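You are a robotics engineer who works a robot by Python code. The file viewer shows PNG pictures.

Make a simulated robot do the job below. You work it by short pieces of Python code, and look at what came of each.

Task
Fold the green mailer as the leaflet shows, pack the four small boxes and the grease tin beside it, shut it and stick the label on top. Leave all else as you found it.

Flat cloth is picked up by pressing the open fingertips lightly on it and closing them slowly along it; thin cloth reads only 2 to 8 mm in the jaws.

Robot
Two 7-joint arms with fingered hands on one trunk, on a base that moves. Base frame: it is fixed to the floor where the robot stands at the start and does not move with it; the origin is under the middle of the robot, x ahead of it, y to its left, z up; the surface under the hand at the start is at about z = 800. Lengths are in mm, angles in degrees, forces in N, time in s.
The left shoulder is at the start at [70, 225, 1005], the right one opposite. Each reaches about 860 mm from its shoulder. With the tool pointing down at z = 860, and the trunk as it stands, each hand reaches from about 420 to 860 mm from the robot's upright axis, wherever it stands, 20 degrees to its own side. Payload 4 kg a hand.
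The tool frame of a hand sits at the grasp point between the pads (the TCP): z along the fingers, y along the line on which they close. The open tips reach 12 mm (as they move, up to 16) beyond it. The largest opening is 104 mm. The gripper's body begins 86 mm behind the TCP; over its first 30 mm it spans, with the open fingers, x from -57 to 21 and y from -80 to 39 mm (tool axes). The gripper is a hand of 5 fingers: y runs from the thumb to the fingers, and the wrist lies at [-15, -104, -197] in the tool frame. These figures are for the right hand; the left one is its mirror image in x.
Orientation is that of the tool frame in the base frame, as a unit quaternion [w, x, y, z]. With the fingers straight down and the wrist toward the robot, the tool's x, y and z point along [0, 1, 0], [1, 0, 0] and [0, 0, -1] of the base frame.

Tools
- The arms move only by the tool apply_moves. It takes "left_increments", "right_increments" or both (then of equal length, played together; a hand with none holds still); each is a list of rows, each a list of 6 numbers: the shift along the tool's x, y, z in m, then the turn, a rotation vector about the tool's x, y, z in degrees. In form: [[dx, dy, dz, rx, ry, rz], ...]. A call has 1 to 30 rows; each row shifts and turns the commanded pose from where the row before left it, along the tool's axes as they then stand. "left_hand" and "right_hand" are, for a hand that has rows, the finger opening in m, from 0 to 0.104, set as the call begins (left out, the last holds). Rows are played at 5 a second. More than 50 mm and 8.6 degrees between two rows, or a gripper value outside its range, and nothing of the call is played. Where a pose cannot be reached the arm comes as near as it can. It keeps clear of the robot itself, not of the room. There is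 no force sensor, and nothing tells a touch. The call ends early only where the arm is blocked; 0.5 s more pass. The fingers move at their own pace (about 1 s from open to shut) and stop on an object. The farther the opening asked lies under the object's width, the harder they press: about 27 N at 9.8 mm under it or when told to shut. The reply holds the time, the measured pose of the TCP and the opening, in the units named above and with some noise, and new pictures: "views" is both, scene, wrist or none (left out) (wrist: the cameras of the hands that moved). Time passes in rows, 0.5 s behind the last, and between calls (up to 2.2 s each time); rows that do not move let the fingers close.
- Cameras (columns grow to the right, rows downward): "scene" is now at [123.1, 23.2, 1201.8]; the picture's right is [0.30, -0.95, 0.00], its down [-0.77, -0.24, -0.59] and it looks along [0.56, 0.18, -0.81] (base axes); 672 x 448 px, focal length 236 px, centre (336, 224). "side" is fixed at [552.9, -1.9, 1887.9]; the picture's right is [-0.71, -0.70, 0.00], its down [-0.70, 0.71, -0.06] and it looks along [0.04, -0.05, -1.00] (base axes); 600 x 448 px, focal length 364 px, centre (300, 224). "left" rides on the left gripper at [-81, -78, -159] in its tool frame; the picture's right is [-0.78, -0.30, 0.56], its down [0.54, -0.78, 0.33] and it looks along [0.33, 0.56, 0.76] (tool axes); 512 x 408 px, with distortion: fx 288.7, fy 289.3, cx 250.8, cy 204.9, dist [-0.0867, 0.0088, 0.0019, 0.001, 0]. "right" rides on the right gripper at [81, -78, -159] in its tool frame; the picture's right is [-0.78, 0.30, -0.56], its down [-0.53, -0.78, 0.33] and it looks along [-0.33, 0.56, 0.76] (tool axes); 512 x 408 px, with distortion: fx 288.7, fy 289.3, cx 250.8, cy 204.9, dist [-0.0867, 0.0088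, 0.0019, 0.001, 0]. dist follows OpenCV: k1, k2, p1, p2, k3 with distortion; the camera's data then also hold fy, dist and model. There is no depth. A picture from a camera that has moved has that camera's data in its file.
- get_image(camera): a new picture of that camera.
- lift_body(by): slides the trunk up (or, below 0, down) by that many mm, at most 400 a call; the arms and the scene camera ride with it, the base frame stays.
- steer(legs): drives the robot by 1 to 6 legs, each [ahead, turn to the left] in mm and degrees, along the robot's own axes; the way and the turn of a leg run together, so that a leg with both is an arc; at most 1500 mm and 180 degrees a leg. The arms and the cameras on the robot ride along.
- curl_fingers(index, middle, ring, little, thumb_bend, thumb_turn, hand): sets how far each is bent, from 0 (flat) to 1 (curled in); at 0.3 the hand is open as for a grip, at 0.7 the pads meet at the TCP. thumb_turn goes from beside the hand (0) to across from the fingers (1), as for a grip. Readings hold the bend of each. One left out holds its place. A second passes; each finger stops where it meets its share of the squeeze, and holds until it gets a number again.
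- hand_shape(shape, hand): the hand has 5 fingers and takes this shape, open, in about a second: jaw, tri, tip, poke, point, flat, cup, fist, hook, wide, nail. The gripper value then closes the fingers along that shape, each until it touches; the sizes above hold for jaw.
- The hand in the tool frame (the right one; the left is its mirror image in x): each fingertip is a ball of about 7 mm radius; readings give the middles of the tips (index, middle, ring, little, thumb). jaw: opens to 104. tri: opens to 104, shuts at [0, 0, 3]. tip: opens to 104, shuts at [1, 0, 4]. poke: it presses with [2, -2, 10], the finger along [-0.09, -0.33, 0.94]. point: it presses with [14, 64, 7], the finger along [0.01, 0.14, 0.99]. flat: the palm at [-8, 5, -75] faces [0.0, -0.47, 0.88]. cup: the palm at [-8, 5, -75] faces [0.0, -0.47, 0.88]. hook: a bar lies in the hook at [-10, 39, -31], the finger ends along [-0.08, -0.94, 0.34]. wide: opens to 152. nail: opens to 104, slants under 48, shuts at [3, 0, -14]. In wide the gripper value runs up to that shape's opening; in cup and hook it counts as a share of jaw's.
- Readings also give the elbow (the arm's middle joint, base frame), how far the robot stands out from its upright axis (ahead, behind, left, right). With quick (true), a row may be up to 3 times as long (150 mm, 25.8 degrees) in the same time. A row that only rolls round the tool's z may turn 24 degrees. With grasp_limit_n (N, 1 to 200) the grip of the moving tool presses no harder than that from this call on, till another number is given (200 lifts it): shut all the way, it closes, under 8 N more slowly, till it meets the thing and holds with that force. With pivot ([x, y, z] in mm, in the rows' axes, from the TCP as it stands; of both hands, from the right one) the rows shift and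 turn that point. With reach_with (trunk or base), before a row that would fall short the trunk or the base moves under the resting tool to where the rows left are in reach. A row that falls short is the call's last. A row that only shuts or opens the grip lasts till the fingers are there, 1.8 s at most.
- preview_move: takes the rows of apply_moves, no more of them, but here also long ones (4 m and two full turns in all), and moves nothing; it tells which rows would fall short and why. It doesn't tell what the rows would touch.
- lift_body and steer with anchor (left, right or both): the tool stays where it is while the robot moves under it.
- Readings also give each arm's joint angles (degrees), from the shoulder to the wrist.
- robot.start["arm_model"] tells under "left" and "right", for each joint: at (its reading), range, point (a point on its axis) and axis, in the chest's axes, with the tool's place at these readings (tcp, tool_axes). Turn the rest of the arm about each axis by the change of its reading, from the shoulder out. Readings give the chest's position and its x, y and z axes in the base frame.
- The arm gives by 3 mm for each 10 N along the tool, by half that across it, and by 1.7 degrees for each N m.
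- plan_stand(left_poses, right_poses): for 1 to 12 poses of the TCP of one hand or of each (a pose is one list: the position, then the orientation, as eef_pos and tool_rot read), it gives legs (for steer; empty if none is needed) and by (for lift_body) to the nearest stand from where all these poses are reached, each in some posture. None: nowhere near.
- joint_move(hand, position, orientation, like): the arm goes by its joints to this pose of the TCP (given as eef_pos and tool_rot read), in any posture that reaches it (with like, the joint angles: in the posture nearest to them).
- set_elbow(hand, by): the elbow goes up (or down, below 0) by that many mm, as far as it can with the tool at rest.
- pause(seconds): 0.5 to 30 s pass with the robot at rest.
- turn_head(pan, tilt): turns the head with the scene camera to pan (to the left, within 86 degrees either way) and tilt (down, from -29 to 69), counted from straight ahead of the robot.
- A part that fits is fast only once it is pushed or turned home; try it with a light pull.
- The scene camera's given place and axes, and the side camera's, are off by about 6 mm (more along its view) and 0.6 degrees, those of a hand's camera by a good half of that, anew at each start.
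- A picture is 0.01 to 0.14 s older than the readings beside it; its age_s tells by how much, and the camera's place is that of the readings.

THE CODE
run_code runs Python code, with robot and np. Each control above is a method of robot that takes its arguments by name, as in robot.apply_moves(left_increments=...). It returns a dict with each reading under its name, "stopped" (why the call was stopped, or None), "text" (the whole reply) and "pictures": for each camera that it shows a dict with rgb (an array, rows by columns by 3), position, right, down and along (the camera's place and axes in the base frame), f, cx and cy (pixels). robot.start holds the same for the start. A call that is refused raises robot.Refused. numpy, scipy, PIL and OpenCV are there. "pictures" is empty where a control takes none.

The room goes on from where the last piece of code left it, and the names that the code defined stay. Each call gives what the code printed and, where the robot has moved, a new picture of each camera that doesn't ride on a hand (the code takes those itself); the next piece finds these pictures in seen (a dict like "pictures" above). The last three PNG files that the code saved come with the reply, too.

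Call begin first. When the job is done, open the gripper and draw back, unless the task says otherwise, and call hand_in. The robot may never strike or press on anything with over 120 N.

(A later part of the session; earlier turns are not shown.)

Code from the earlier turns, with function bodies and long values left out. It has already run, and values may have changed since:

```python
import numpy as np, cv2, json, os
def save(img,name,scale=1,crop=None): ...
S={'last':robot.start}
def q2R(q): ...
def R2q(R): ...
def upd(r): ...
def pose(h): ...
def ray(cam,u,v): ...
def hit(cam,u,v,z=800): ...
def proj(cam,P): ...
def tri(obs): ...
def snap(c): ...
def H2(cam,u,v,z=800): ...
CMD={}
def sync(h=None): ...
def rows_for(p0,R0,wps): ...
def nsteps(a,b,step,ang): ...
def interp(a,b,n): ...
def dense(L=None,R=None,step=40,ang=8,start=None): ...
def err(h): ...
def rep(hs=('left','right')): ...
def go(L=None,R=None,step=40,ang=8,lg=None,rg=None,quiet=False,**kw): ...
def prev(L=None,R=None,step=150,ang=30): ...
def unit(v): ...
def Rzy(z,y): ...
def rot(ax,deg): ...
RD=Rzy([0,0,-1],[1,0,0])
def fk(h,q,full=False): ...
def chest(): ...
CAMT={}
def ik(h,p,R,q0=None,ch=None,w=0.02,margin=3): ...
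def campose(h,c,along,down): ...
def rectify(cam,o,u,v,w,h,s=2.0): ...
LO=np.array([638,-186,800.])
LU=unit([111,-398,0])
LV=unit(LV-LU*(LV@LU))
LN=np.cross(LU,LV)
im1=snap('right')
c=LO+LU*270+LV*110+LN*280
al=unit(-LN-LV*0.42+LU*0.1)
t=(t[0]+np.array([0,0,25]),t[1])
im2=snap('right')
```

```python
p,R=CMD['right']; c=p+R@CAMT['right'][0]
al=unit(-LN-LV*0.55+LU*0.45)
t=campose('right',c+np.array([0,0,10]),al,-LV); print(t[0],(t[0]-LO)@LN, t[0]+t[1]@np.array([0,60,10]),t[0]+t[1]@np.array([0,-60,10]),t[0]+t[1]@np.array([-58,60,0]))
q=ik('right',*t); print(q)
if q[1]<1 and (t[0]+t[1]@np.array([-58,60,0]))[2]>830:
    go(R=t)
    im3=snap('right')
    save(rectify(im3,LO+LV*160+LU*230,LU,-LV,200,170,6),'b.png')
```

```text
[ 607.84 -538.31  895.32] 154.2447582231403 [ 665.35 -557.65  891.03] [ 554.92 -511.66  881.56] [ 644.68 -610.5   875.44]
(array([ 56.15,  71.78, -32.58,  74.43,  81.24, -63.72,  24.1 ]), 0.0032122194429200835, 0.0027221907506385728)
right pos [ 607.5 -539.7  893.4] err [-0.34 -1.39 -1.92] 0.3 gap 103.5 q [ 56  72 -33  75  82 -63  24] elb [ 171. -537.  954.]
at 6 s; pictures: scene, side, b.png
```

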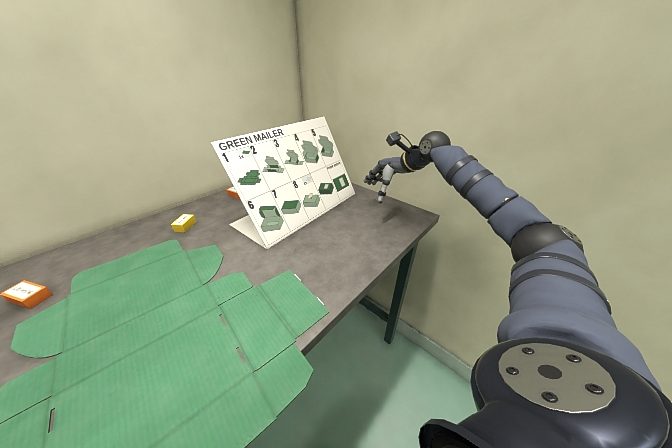

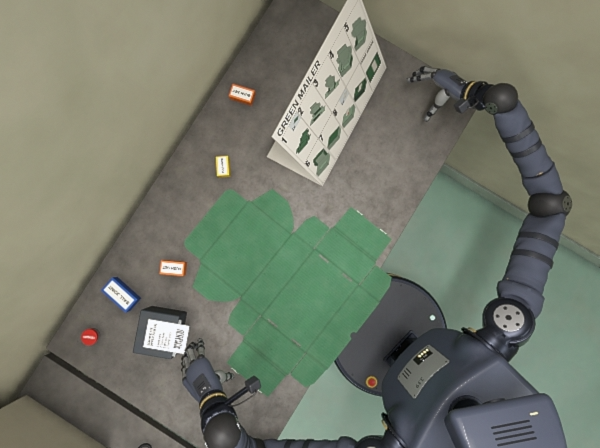

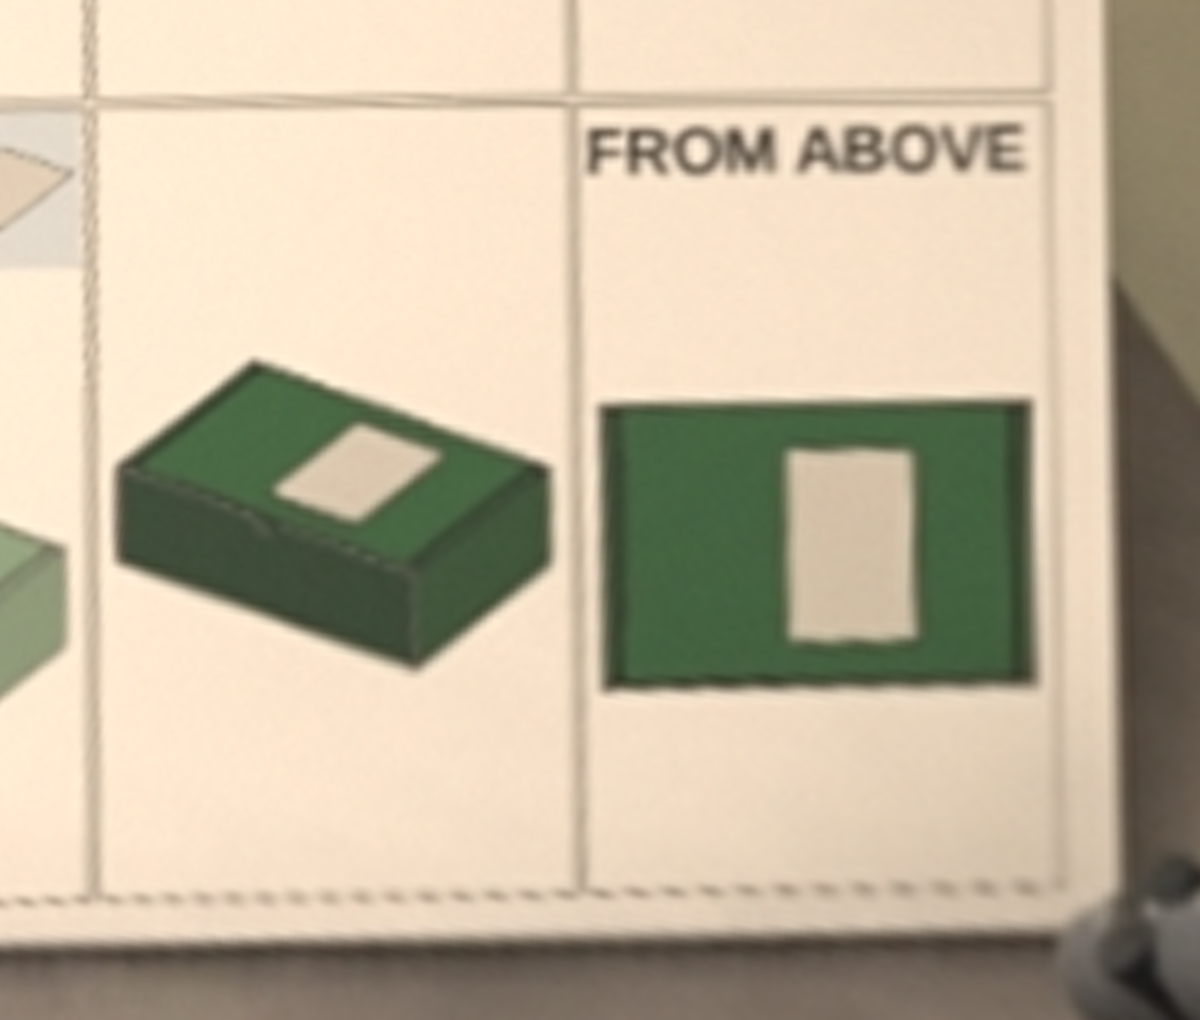

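```python
go(R=[((540,-450,980),CMD['right'][1]),((500,-200,980),RD)])
r=upd(robot.turn_head(pan=10,tilt=55)); sc1=r['pictures']['scene']
def topview(cam,x0=230,x1=880,y0=-260,y1=440,z=802,s=1.6,grid=50):
    im=rectify(cam,(x1,y1,z),(0,-1,0),(-1,0,0),y1-y0,x1-x0,s).copy()
    if grid:
        for x in range(int(np.ceil(x0/grid))*grid,int(x1),grid):
            v=int((x1-x)*s); cv2.line(im,(0,v),(10,v),(255,255,0),1); cv2.putText(im,str(x),(12,v+4),0,0.4,(255,255,0),1)
        for y in range(int(np.ceil(y0/grid))*grid,int(y1),grid):
            u=int((y1-y)*s); cv2.line(im,(u,0),(u,10),(255,255,0),1); cv2.putText(im,str(y),(u-12,22),0,0.4,(255,255,0),1)
    return im
save(topview(sc1),'a.png'); sd=snap('side'); save(topview(sd),'b.png'); cr=snap('right'); save(topview(cr),'c.png')
```

```text
right pos [ 498.1 -199.5  978.9] err [-1.9  0.5 -1.1] 0.3 gap 103.5 q [  88   48  -53  118   70 -106   58] elb [ 302. -463. 1007.]
at 11 s; pictures: scene, side, a.png, b.png, c.png
```

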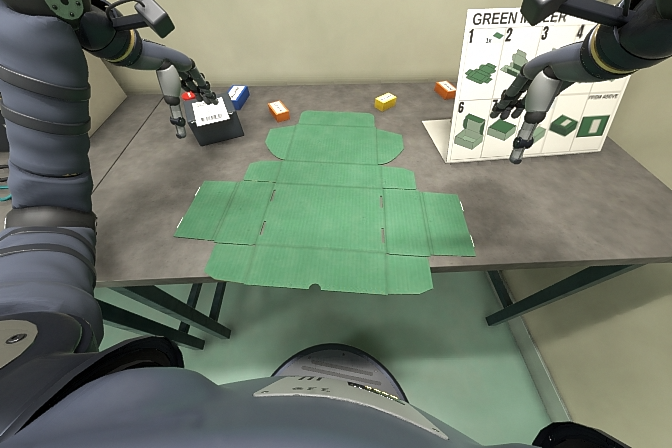

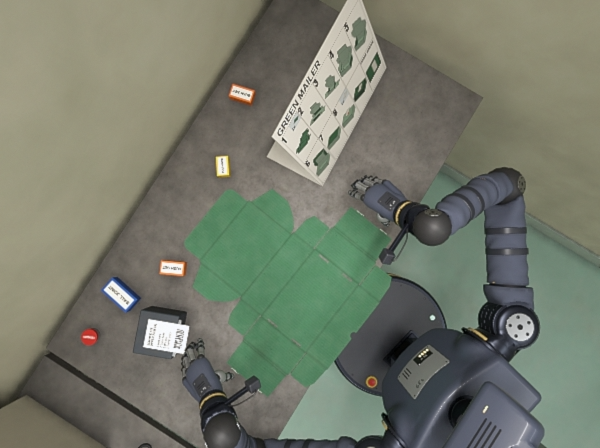

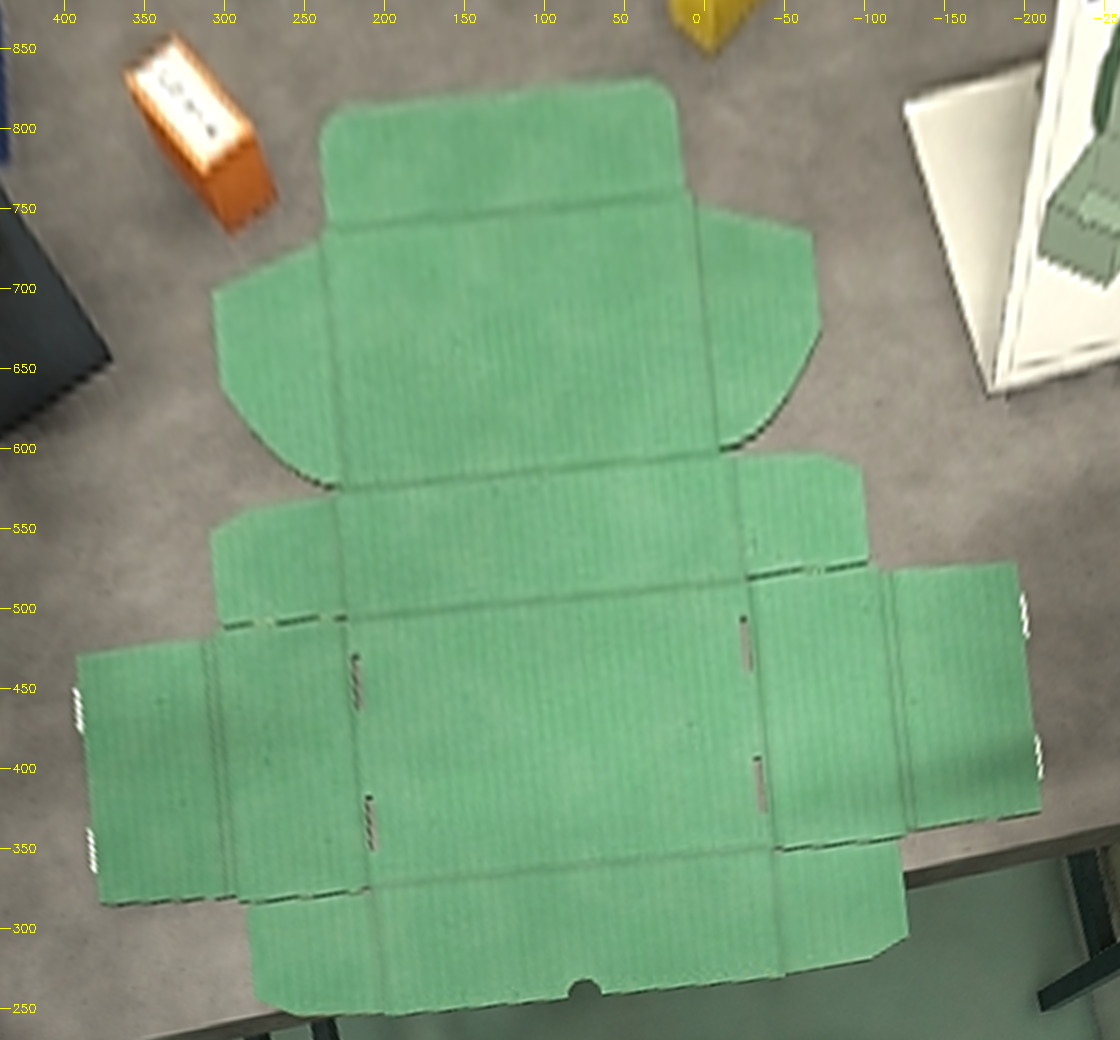

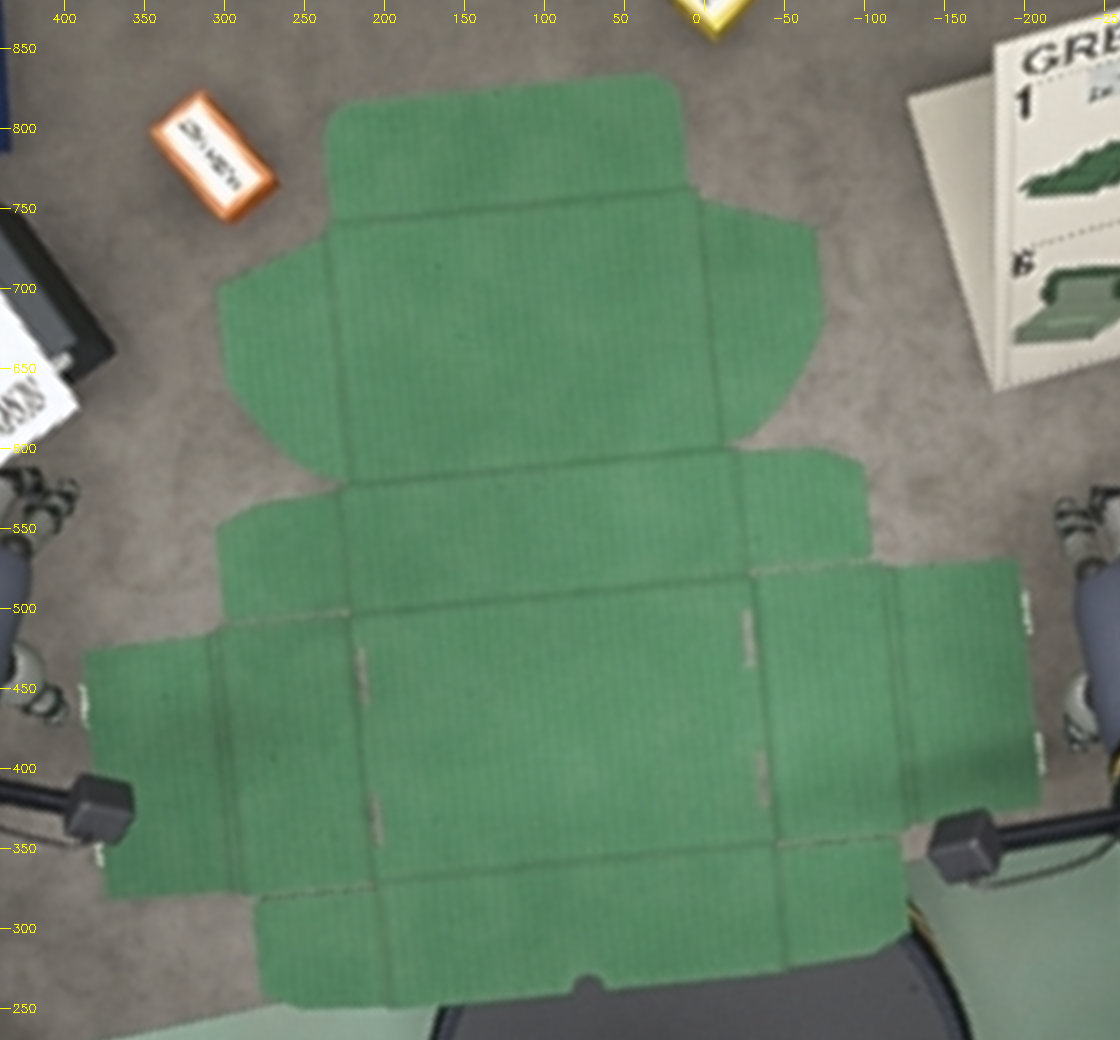

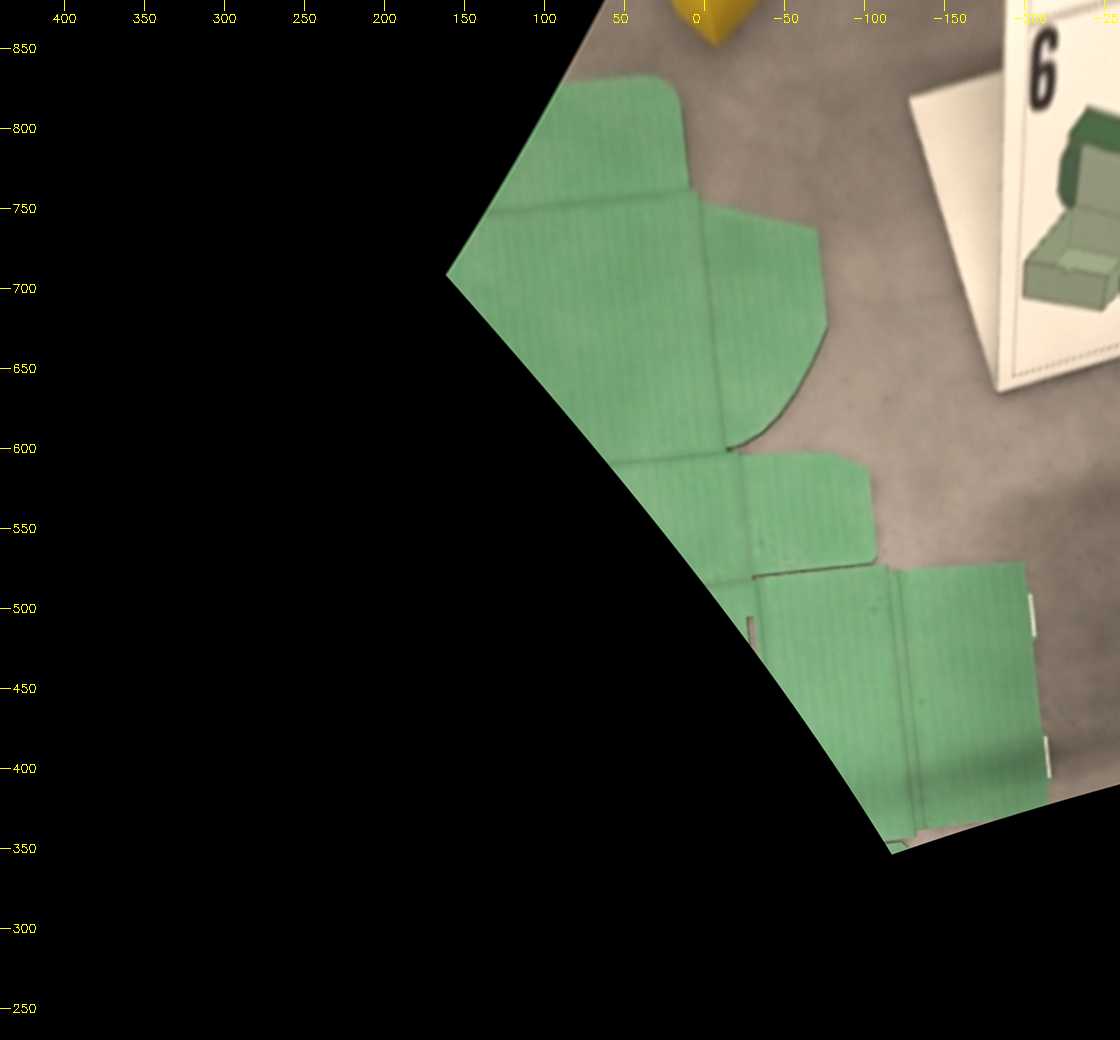

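```python
r=upd(robot.lift_body(by=100))
r=upd(robot.steer(legs=[[-130,0],[0,9]])); print(r['text'])
sync()
r=upd(robot.turn_head(pan=0,tilt=50))
```

```text
time_s: 15.1
left_eef_pos: [320.0, 425.1, 1049.0]
left_tool_rot: [0.0, 0.651, 0.759, 0.0]
left_finger_gap: 103.6
left_shape: jaw
left_bend: [0.3, 0.3, 0.3, 0.3, 0.3, 0.97]
left_fingertips: [[-5.8, 58.6, 3.2], [10.5, 59.2, 4.1], [28.7, 60.5, 0.0], [42.8, 57.2, -18.1], [-0.3, -58.5, 1.8]]
left_joint angles: [54.9, 50.7, -10.8, 112.4, 57.6, -112.4, 25.9]
left_elbow: [52.2, 507.6, 997.2]
right_eef_pos: [396.0, -121.5, 1078.2]
right_tool_rot: [-0.001, 0.653, 0.758, 0.002]
right_finger_gap: 103.5
right_shape: jaw
right_bend: [0.3, 0.3, 0.3, 0.3, 0.3, 0.97]
right_fingertips: [[6.3, 57.8, 2.6], [-10.3, 58.6, 4.2], [-27.6, 58.2, 0.6], [-43.0, 57.1, -18.8], [0.3, -59.2, 1.3]]
right_joint angles: [89.2, 48.5, -54.4, 117.3, 70.4, -105.2, 58.6]
right_elbow: [238.9, -409.2, 1112.3]
trunk travel left (down, up): [-599.0, 341.0]
robot x, y, heading: [-128.6, -0.1, 8.7]
stands out: [585.0, 270.0, 557.0, 539.0]
chest position: [-128.2, 0.3, 1103.8]
chest axes: [[0.9883, 0.1525, -0.0002], [-0.1525, 0.9883, 0.0003], [0.0003, -0.0003, 1.0]]
head pan, tilt: [9.9, 55.0]
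at 16 s; pictures: scene, side
```

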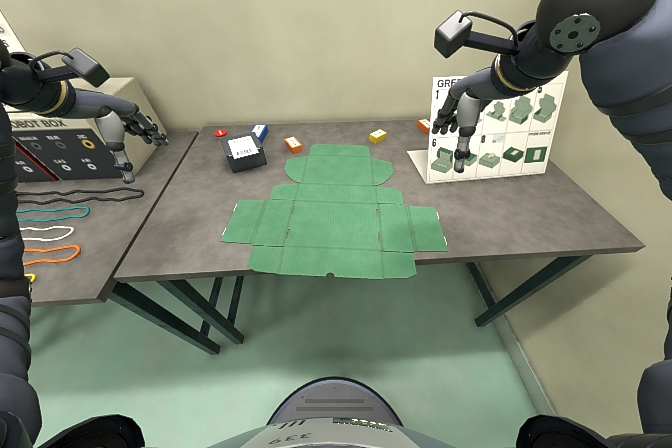

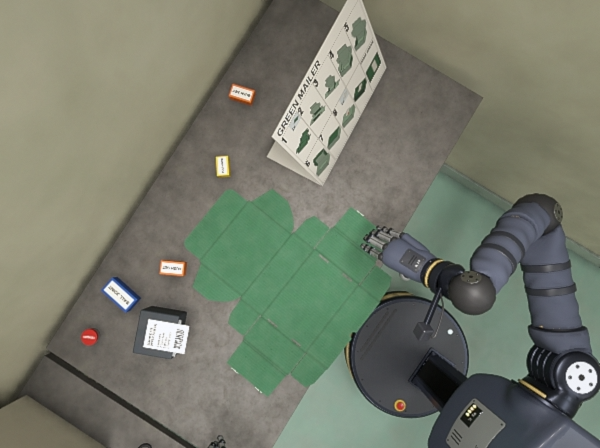

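```python
def Rh(yaw,pitch=0,roll=0):
    # yaw: heading of tool y ; pitch>0 tilts tool z toward +y heading ; roll about heading
    return rot([0,0,1],yaw)@rot([1,0,0],roll)@rot([0,1,0],-pitch)@RD
t=((270,70,1170),Rh(99,0)); print(ik('right',*t))
prev(R=t)
```

```text
(array([  91.49,   14.  ,  -39.71,   96.45,  101.52, -102.96,   -1.59]), 0.0062197600471941335, 0.003937185671069356)
every row is in reach
right fingertips at the last pose, as now bent (base frame): [[254.0, 126.0, 1168.0], [270.0, 130.0, 1167.0], [287.0, 133.0, 1171.0], [302.0, 133.0, 1190.0], [278.0, 12.0, 1169.0]]
at 16 s; pictures: scene, side
```

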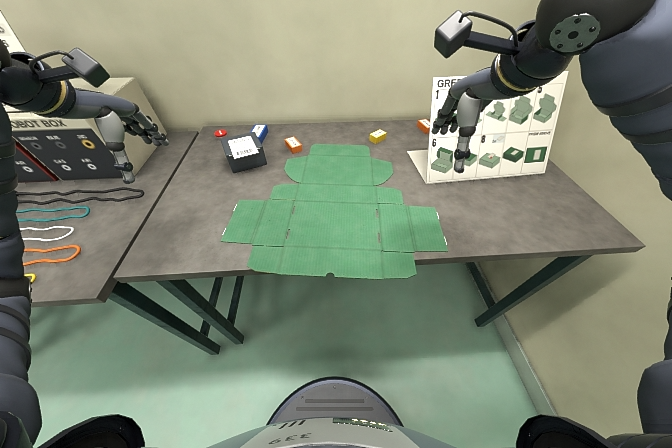

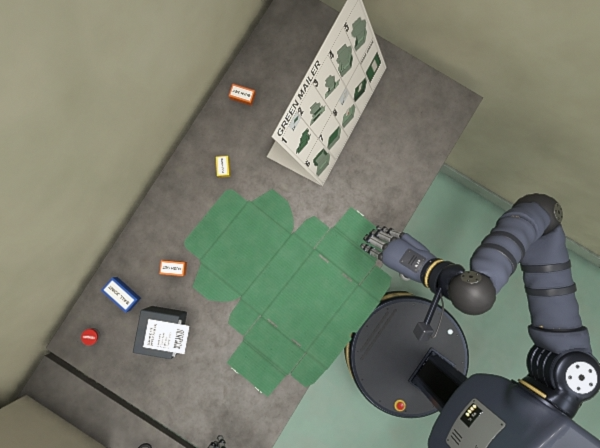

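```python
t=((215,100,1270),Rh(99,50)); print(ik('right',*t))
go(R=t)
r=upd(robot.turn_head(pan=0,tilt=5))
def handview(h='right',cam=None,x=0,s=2.4,label=''):
    cam=cam or snap('scene'); p,R=pose(h)
    # picture: tool y to the left, tool z down
    o=p+R@np.array([x,130,-150.])
    im=rectify(cam,o,-R[:,1],R[:,2],240,180,s).copy()
    for y in range(-100,130,20):
        u=int((130-y)*s); cv2.line(im,(u,0),(u,im.shape[0]),(255,0,0) if y==0 else (150,150,200),1); cv2.putText(im,str(y),(u-10,12),0,0.35,(0,0,160),1)
    for z in range(-140,30,20):
        v=int((z+150)*s); cv2.line(im,(0,v),(im.shape[1],v),(255,0,0) if z==0 else (150,150,200),1); cv2.putText(im,str(z),(0,v),0,0.35,(0,0,160),1)
    for f in S['last'][h+'_fingertips']:
        cv2.circle(im,(int((130-f[1])*s),int((f[2]+150)*s)),2,(255,255,0),-1)
    cv2.putText(im,label,(40,im.shape[0]-8),0,0.6,(200,0,0),2)
    return im
def tile(ims,n):
    ims=list(ims)
    while len(ims)%n: ims.append(np.zeros_like(ims[0]))
    return np.vstack([np.hstack(ims[i:i+n]) for i in range(0,len(ims),n)])
Z=[[0,0,0,0,0,0]]
def grip(h,mm,n=4,**kw):
    r=upd(robot.apply_moves(**{h+'_increments':Z*n,h+'_hand':mm/1000.},**kw)); return r
def shape(h,s): return upd(robot.hand_shape(shape=s,hand=h))
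def curl(h,**k): return upd(robot.curl_fingers(hand=h,**k))
def info(h): r=S['last']; print(r[h+'_shape'],r[h+'_finger_gap'],r[h+'_bend'],r[h+'_fingertips'])
ims=[handview(label='jaw')]; info('right')
grip('right',40); info('right'); ims.append(handview(label='jaw40'))
grip('right',0); info('right'); ims.append(handview(label='jaw0'))
for s_ in ('flat','poke','point'):
    shape('right',s_); info('right'); ims.append(handview(label=s_))
save(tile(ims,2),'a.png')
ims=[]
shape('right','nail'); info('right')
for g in (60,45,30,0):
    grip('right',g); info('right'); ims.append(handview(label='nail%d'%g))
shape('right','hook'); info('right'); ims.append(handview(label='hook'))
shape('right','wide'); info('right'); ims.append(handview(label='wide'))
save(tile(ims,2),'b.png')
```

```text
(array([ 74.53,  15.4 , -21.56, 116.3 ,  95.8 , -67.16,   6.44]), 0.005278885942444565, 0.0052591702782723146)
right pos [ 215.6  101.4 1272.1] err [0.6 1.4 2.1] 0.5 gap 103.5 q [ 80  24 -30 116 103 -57   4] elb [ 295. -290. 1067.]
jaw 103.5 [0.3, 0.3, 0.3, 0.3, 0.3, 0.97] [[6.3, 57.8, 2.6], [-10.3, 58.6, 4.2], [-27.6, 58.2, 0.6], [-43.0, 57.1, -18.8], [0.3, -59.2, 1.3]]
jaw 40.2 [0.55, 0.55, 0.54, 0.54, 0.55, 1.0] [[6.7, 26.4, 3.5], [-10.5, 27.1, 4.6], [-26.6, 28.1, 1.0], [-41.2, 29.9, -11.8], [1.0, -28.7, 2.7]]
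jaw 0.2 [0.72, 0.71, 0.71, 0.71, 0.71, 1.0] [[6.8, 1.1, 2.0], [-10.7, 4.3, 3.2], [-27.1, 4.7, 1.3], [-43.0, 6.3, -12.4], [-0.8, 9.8, -3.2]]
flat 95.9 [0.04, 0.05, 0.04, 0.13, 0.7, 0.32] [[12.1, 92.1, -19.3], [-11.2, 100.2, -11.8], [-33.0, 93.2, -18.6], [-56.5, 68.4, -29.1], [41.9, 53.8, -44.6]]
poke 0.0 [0.69, 0.9, 0.91, 0.92, 1.0, 0.92] [[1.6, 4.1, 3.8], [-8.6, -4.3, -42.6], [-24.7, -7.0, -49.3], [-36.7, -8.5, -55.9], [11.6, 0.5, -36.2]]
point 0.0 [0.26, 0.98, 0.96, 0.95, 1.0, 0.58] [[14.6, 61.9, 0.5], [-9.2, -6.6, -55.4], [-24.8, -10.8, -56.4], [-37.4, -9.7, -60.4], [18.7, 33.5, -27.0]]
nail 98.1 [0.3, 0.94, 0.96, 0.97, 0.33, 0.96] [[1.1, 58.8, 2.7], [-8.0, -4.4, -48.0], [-24.8, -8.0, -55.8], [-35.2, -8.7, -62.9], [1.9, -55.1, 2.7]]
nail 60.0 [0.51, 0.93, 0.95, 0.96, 0.38, 1.0] [[-0.1, 37.6, -4.8], [-9.2, -3.9, -48.2], [-25.1, -7.3, -55.0], [-36.3, -8.0, -61.9], [1.5, -38.2, -5.7]]
nail 44.6 [0.62, 0.93, 0.95, 0.96, 0.4, 1.0] [[1.2, 28.6, -14.2], [-8.9, -4.4, -46.7], [-25.1, -7.3, -55.0], [-35.6, -8.1, -61.9], [1.1, -30.0, -15.1]]
nail 29.8 [0.7, 0.93, 0.95, 0.96, 0.5, 1.0] [[2.4, 21.8, -13.0], [-8.9, -4.4, -46.7], [-24.3, -6.9, -56.8], [-35.6, -8.1, -61.9], [2.1, -23.4, -15.5]]
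nail 0.1 [0.77, 0.97, 0.99, 1.0, 0.51, 1.0] [[4.2, 3.2, -13.7], [-9.0, -4.3, -52.8], [-25.1, -6.8, -60.8], [-35.5, -8.1, -65.9], [1.6, -5.9, -17.1]]
hook 39.9 [0.58, 0.5, 0.52, 0.63, 0.76, 0.15] [[8.5, 34.0, -16.1], [-10.0, 38.6, -8.7], [-27.7, 36.4, -13.6], [-48.0, 25.1, -27.6], [47.7, 50.1, -42.2]]
wide 126.9 [0.15, 0.19, 0.17, 0.04, 0.01, 0.79] [[6.6, 82.0, -14.4], [-10.0, 78.8, -10.8], [-27.1, 78.7, -14.8], [-45.7, 73.9, -34.3], [8.1, -76.2, -8.8]]
at 40 s; pictures: scene, side, a.png, b.png
```

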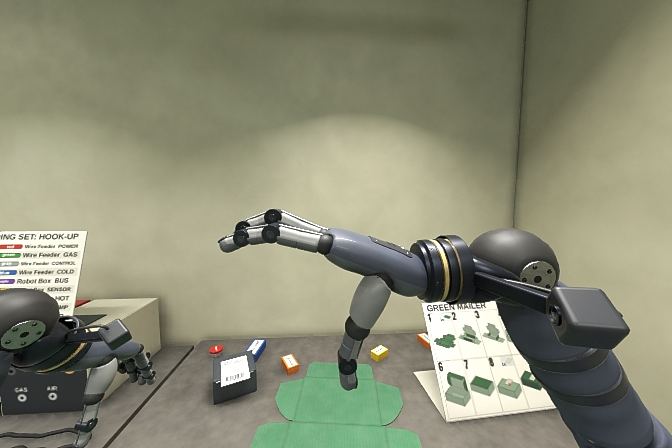

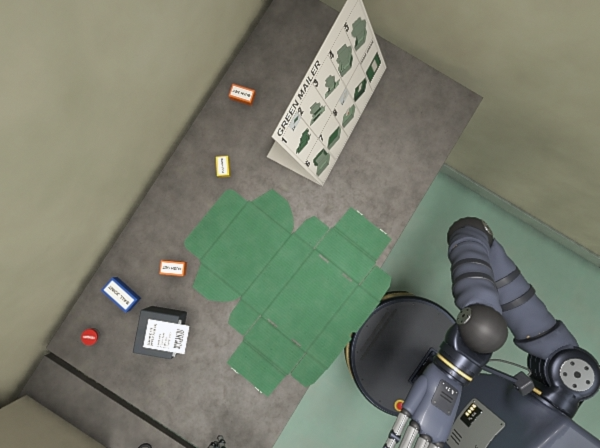

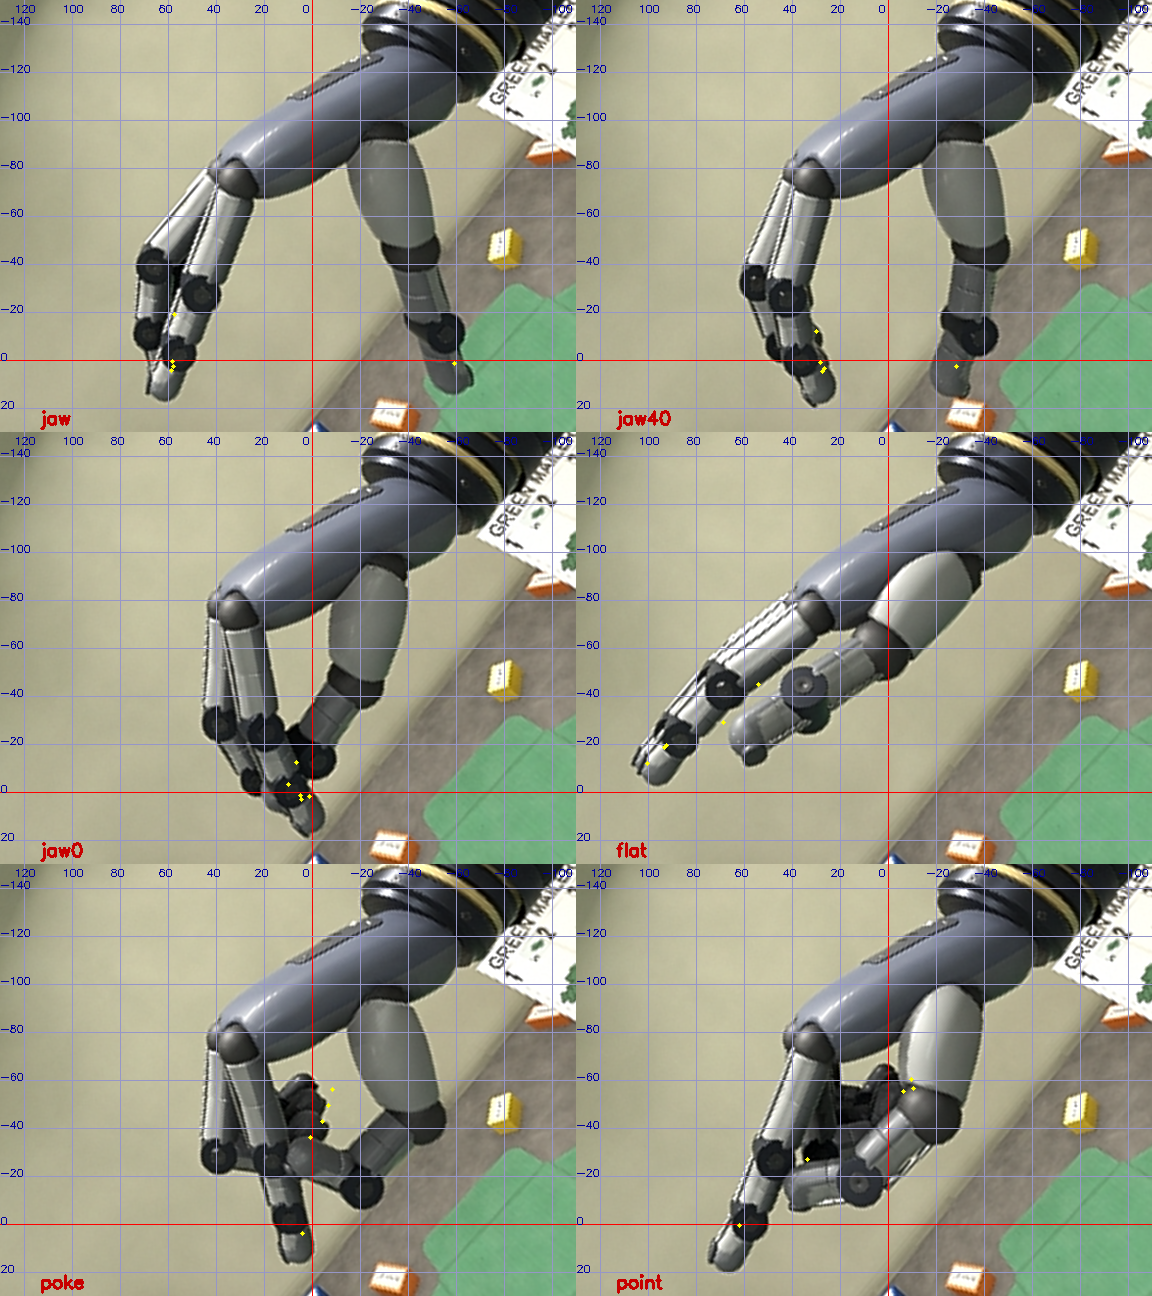

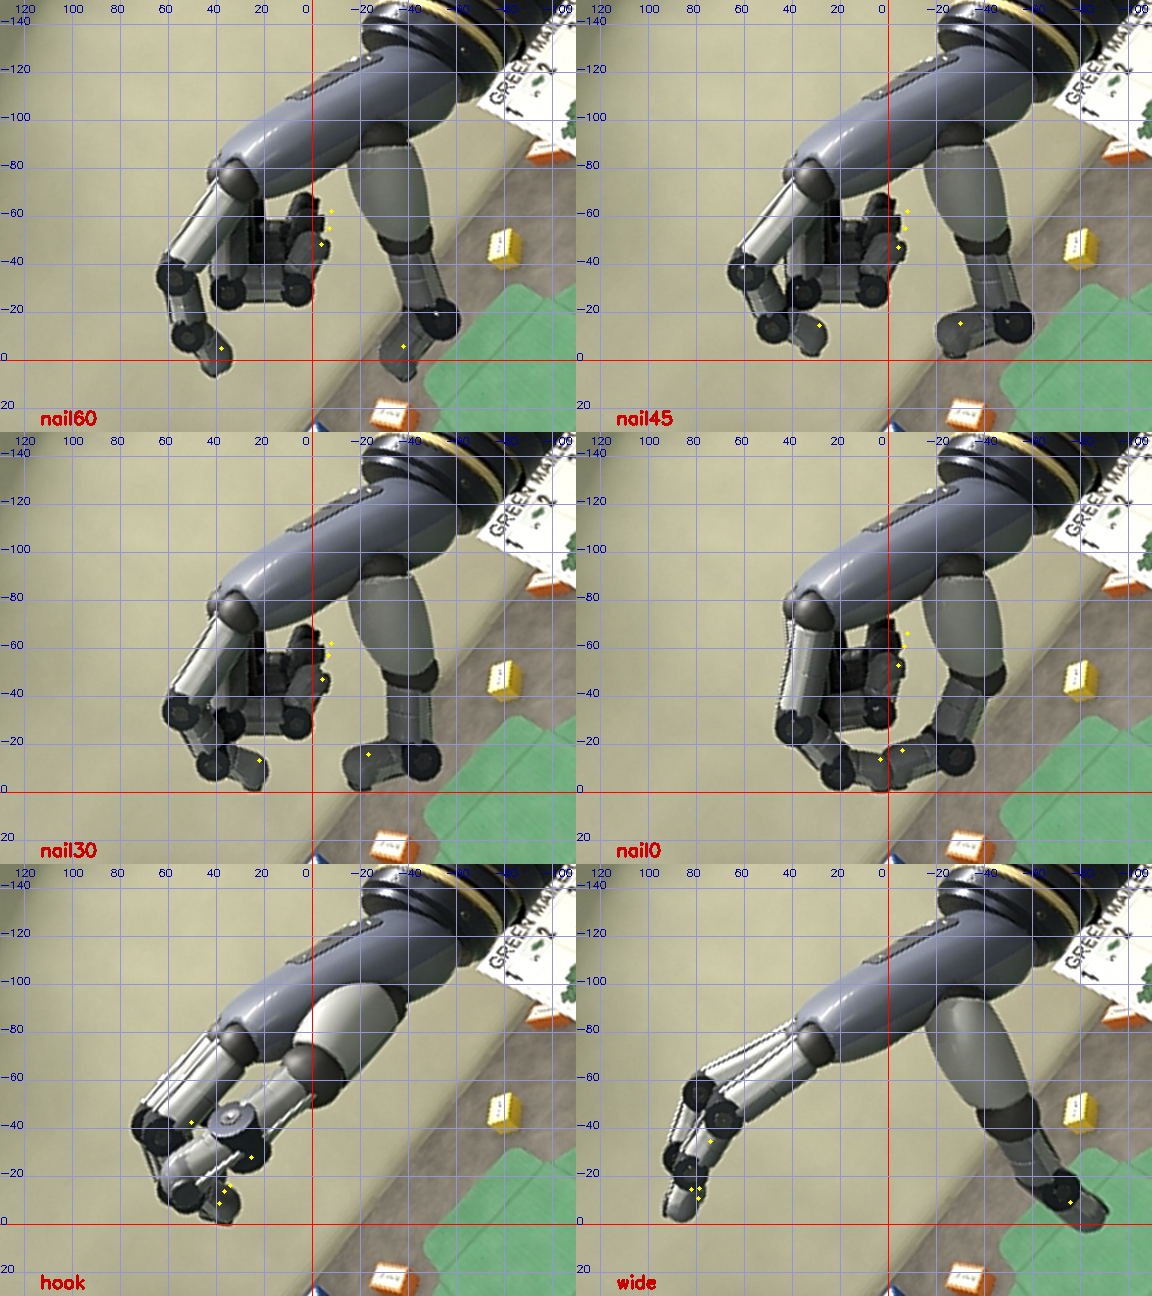

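```python
shape('right','jaw'); ims=[]
CT={}
for b in (0,0.15,0.3,0.45,0.6,0.8):
    curl('right',index=b,middle=b,ring=b,little=b,thumb_bend=0.0 if b>0.5 else b,thumb_turn=1.0 if b<0.4 else 0.0); info('right'); CT[b]=S['last']['right_fingertips']
    ims.append(handview(label='curl%.2f'%b))
save(tile(ims,2),'a.png')
ims=[]
curl('right',index=0,middle=1,ring=1,little=1,thumb_bend=0,thumb_turn=0); info('right'); ims.append(handview(label='i0 t0,0'))
curl('right',thumb_bend=0.5,thumb_turn=0); info('right'); ims.append(handview(label='i0 t.5,0'))
curl('right',thumb_bend=1,thumb_turn=0); info('right'); ims.append(handview(label='i0 t1,0'))
curl('right',thumb_bend=0,thumb_turn=0.5); info('right'); ims.append(handview(label='i0 t0,.5'))
curl('right',thumb_bend=0.3,thumb_turn=1); info('right'); ims.append(handview(label='i0 t.3,1'))
curl('right',thumb_bend=1,thumb_turn=1); info('right'); ims.append(handview(label='i0 t1,1'))
save(tile(ims,2),'b.png')
shape('right','jaw'); info('right')
```

```text
fingers 133.5 [0.21, 0.06, 0.0, 0.1, 0.04, 0.99] [[9.3, 70.3, -2.2], [-10.4, 99.3, -13.9], [-33.1, 98.2, -23.0], [-51.8, 69.5, -29.2], [1.7, -78.5, -7.6]]
fingers 134.4 [0.15, 0.15, 0.08, 0.14, 0.14, 1.0] [[9.0, 78.2, -7.1], [-10.6, 85.3, -3.1], [-31.0, 87.6, -12.8], [-47.5, 67.8, -27.2], [1.2, -71.3, -4.2]]
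fingers 102.9 [0.3, 0.29, 0.18, 0.3, 0.24, 0.97] [[5.9, 58.7, 3.3], [-10.4, 60.2, 3.9], [-28.3, 73.0, -2.2], [-43.2, 57.4, -19.4], [0.2, -59.0, 0.9]]
fingers 82.2 [0.36, 0.45, 0.28, 0.45, 0.41, 0.85] [[6.6, 50.6, 5.0], [-11.1, 39.8, 3.4], [-29.2, 62.4, 1.4], [-41.9, 41.5, -12.2], [34.5, -41.3, -0.7]]
fingers 102.1 [0.6, 0.6, 0.57, 0.58, 0.04, 0.49] [[6.3, 20.0, 3.7], [-11.6, 20.3, 3.9], [-28.2, 22.7, 1.7], [-44.6, 25.1, -12.1], [69.7, -72.9, -29.4]]
fingers 105.5 [0.79, 0.8, 0.8, 0.78, 0.1, 0.14] [[4.6, -12.0, -13.1], [-9.2, -10.0, -16.2], [-25.6, -11.5, -19.3], [-37.3, -6.9, -24.6], [102.4, -52.1, -70.0]]
fingers 144.7 [0.46, 0.93, 0.93, 0.89, 0.05, 0.0] [[6.8, 36.8, 5.8], [-10.5, -18.5, -43.9], [-23.1, -20.9, -48.1], [-32.9, -19.8, -45.1], [107.4, -43.6, -88.8]]
fingers 126.2 [0.09, 1.0, 1.0, 0.96, 0.36, 0.02] [[11.0, 87.5, -14.8], [-9.8, -7.0, -56.6], [-24.9, -9.4, -63.2], [-34.1, -15.7, -59.6], [100.8, -6.5, -70.6]]
fingers 60.1 [0.0, 1.0, 1.0, 1.0, 1.0, 0.25] [[11.6, 96.7, -23.9], [-9.8, -7.0, -56.6], [-25.5, -8.1, -63.2], [-36.0, -9.7, -66.9], [54.3, 39.9, -49.4]]
fingers 157.7 [0.0, 1.0, 1.0, 1.0, 0.18, 0.5] [[12.0, 97.4, -25.1], [-9.8, -7.0, -56.6], [-25.5, -8.1, -63.2], [-36.0, -9.7, -66.9], [72.4, -64.3, -26.5]]
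fingers 144.6 [0.0, 1.0, 1.0, 1.0, 0.31, 0.96] [[12.0, 97.4, -25.1], [-9.8, -7.0, -56.6], [-25.5, -8.1, -63.2], [-35.4, -8.9, -67.6], [4.6, -60.4, 1.4]]
fingers 50.2 [0.0, 1.0, 1.0, 1.0, 0.98, 0.95] [[12.0, 97.4, -25.1], [-10.1, -6.8, -57.6], [-25.5, -8.1, -63.2], [-35.4, -8.9, -67.6], [10.1, 32.0, -28.1]]
jaw 98.5 [0.3, 0.32, 0.31, 0.33, 0.33, 0.97] [[6.3, 58.5, 2.4], [-11.4, 57.2, 4.3], [-27.1, 58.2, 0.4], [-42.9, 55.3, -18.1], [0.1, -58.2, 1.4]]
at 57 s; pictures: scene, side, a.png, b.png
```

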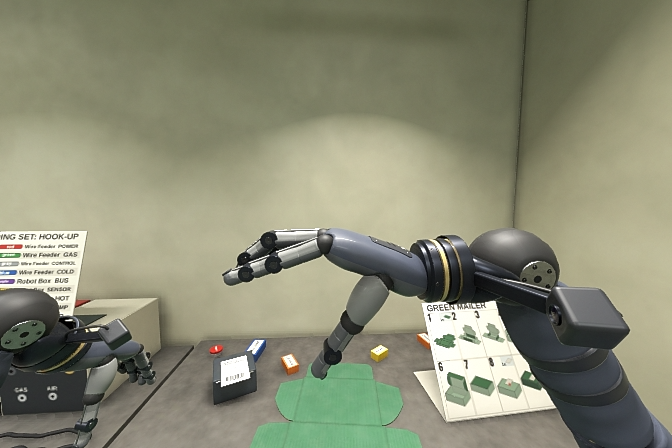

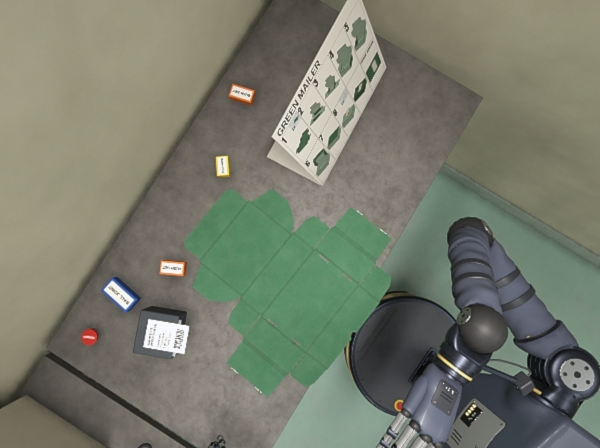

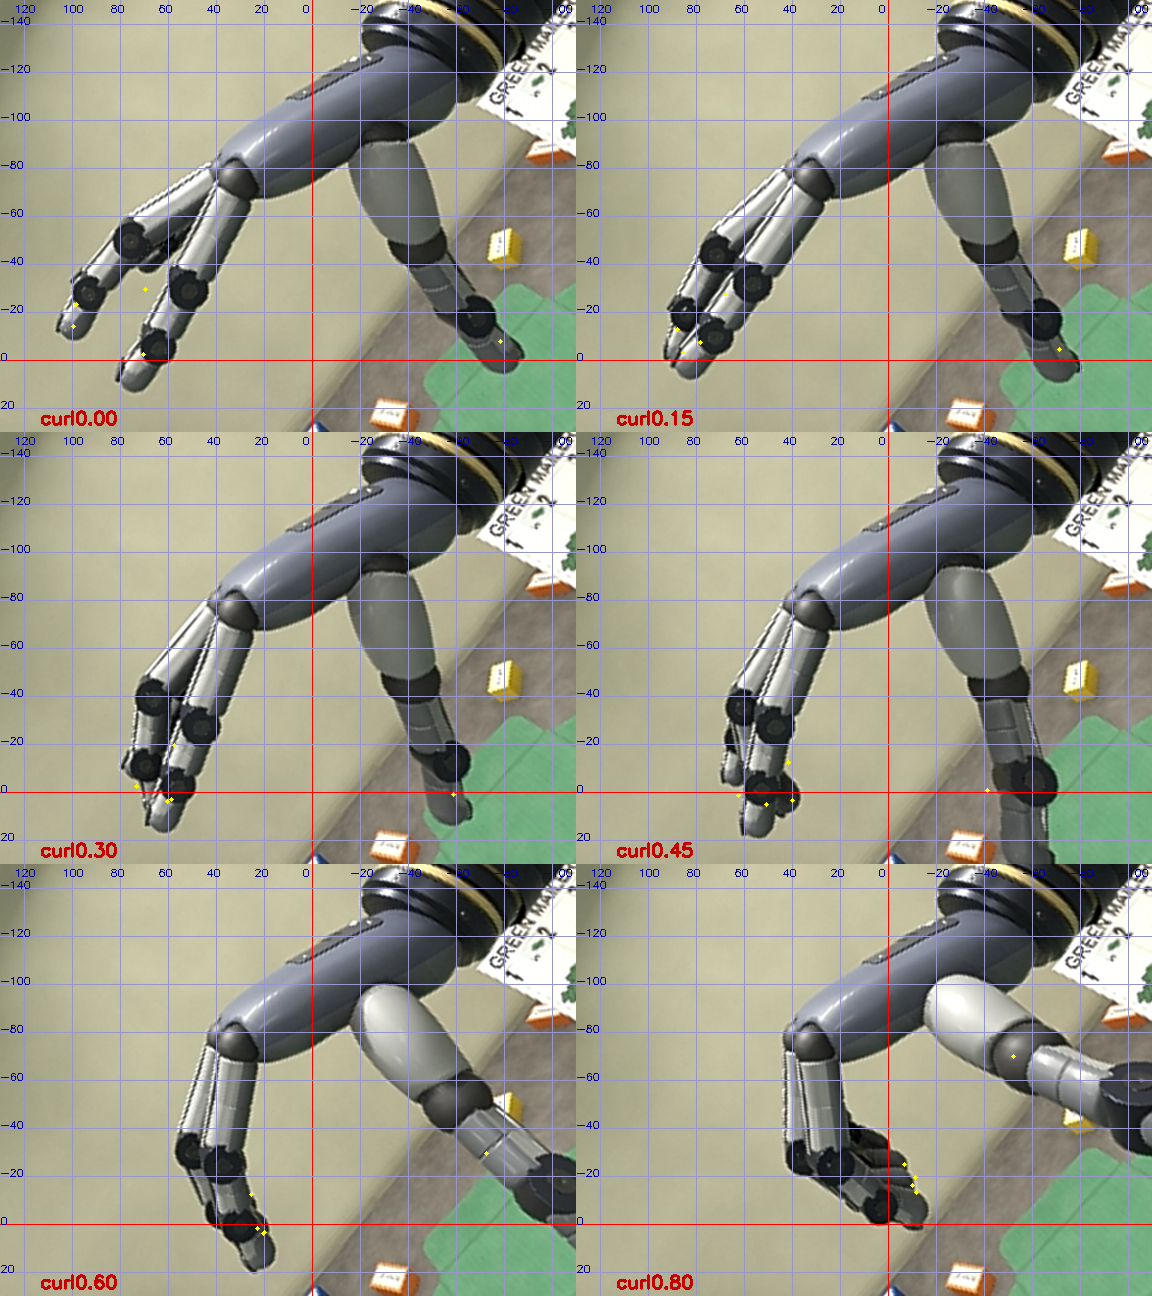

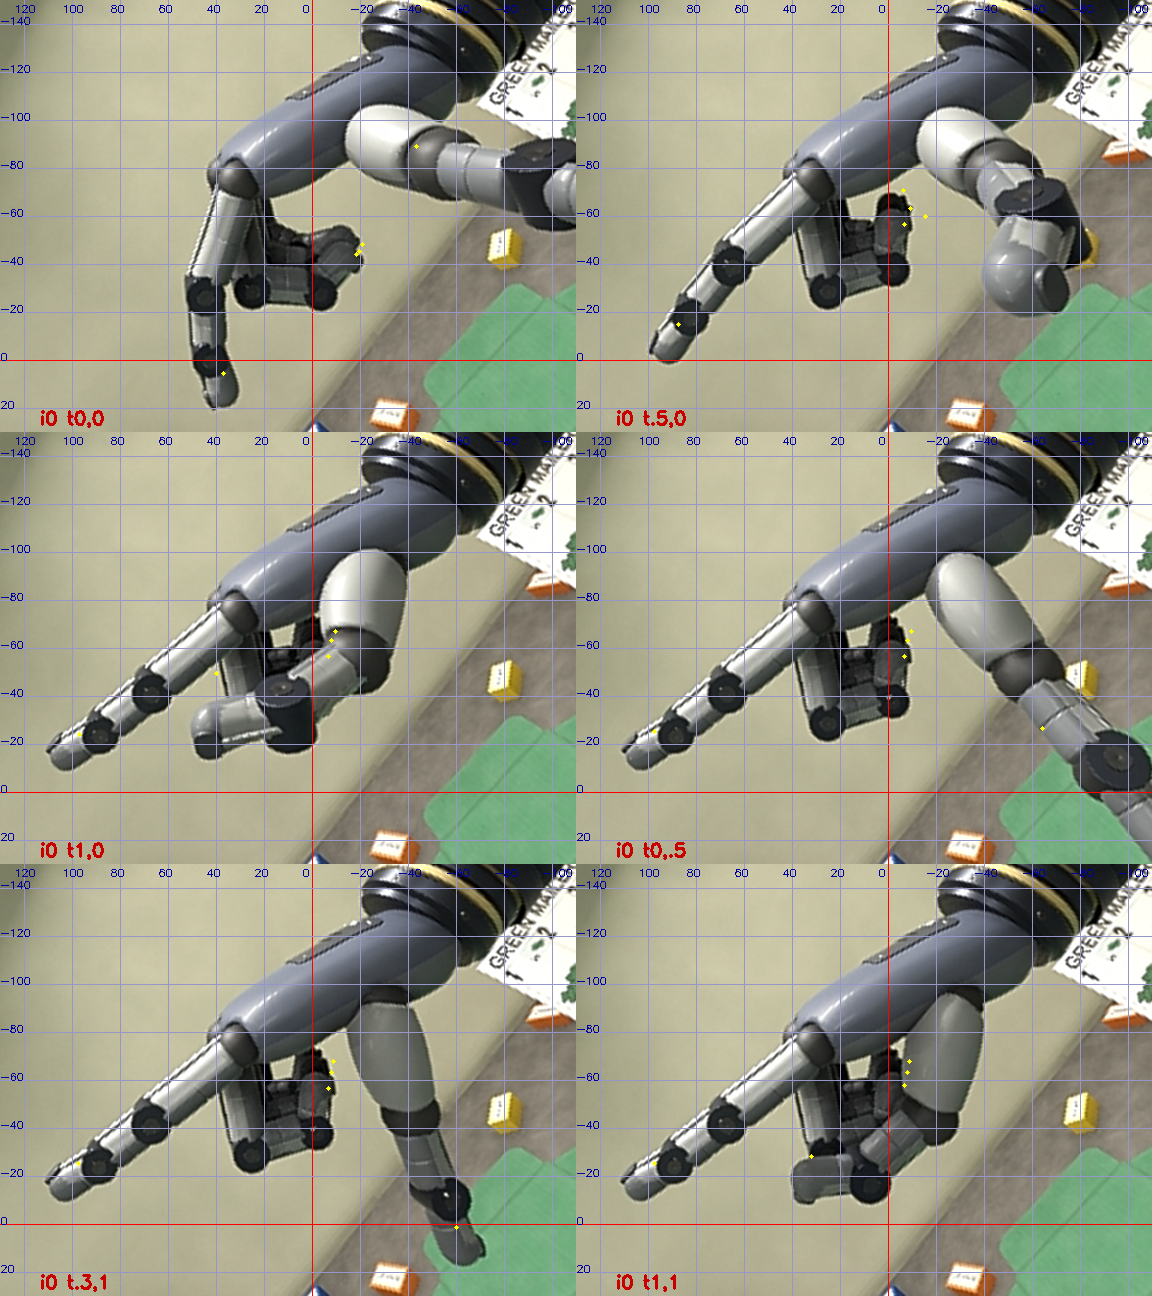

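```python
lib3=r'''
BX={'c':np.array([422.,90.,800.]),'a':5.7}
def BR(): return rot([0,0,1],BX['a'])
def B(u,v,w=0): return BX['c']+BR()@np.array([u,v,w],float)
def toB(P): return (np.array(P,float)-BX['c'])@BR()
def RB(yaw,pitch=0,roll=0): return Rh(BX['a']+yaw,pitch,roll)
def at(P,R,off): return (np.array(P,float)-R@np.array(off,float),R)
def tips(h):
    p,R=pose(h); return p+np.array(S['last'][h+'_fingertips'])@R.T
def boxview(cam,u0=-180,u1=420,v0=-320,v1=320,w=3,s=1.8,grid=20):
    R=BR(); im=rectify(cam,B(u1,v1,w),-R[:,1],-R[:,0],v1-v0,u1-u0,s).copy()
    for x in range(int(np.ceil(u0/grid))*grid,int(u1),grid):
        v=int((u1-x)*s); cv2.line(im,(0,v),(10,v),(255,255,0),1); cv2.putText(im,str(x),(12,v+4),0,0.38,(255,255,0),1)
    for y in range(int(np.ceil(v0/grid))*grid,int(v1),grid):
        u=int((v1-y)*s); cv2.line(im,(u,0),(u,10),(255,255,0),1); cv2.putText(im,str(y),(u-12,22),0,0.33,(255,255,0),1)
    return im
'''
exec(lib3); open('lib3.py','w').write(lib3)
r=upd(robot.turn_head(pan=0,tilt=50))
tl=(B(20,190,180),RB(-60)); tr=(B(20,-190,180),RB(60))
print(ik('left',*tl),ik('right',*tr))
go(R=[((330,-80,1100),RB(70,20)),tr]); go(L=tl)
cl=snap('left'); cr=snap('right')
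save(boxview(cl,-180,300,-200,320,s=2.2),'a.png'); save(boxview(cr,-180,300,-320,200,s=2.2),'b.png')
```

```text
(array([  60.04,   27.99,  -21.36,   86.37,   70.66, -102.49,  -27.9 ]), 0.007184256912201917, 0.003479784091872802) (array([ 71.84,  46.14, -50.27,  94.85,  87.77, -80.95, -13.86]), 0.0027818031428918184, 0.0015919833736051938)
right pos [458.2 -97.7 978.7] err [-2.57 -0.63 -1.3 ] 0.5 gap 103.7 q [ 69  44 -46  95  86 -84 -14] elb [ 242. -394. 1026.]
left pos [423.6 282.8 979.6] err [ 0.57  1.75 -0.4 ] 0.2 gap 103.6 q [ 63  33 -29  86  77 -97 -26] elb [137. 443. 990.]
at 64 s; pictures: scene, side, a.png, b.png
```

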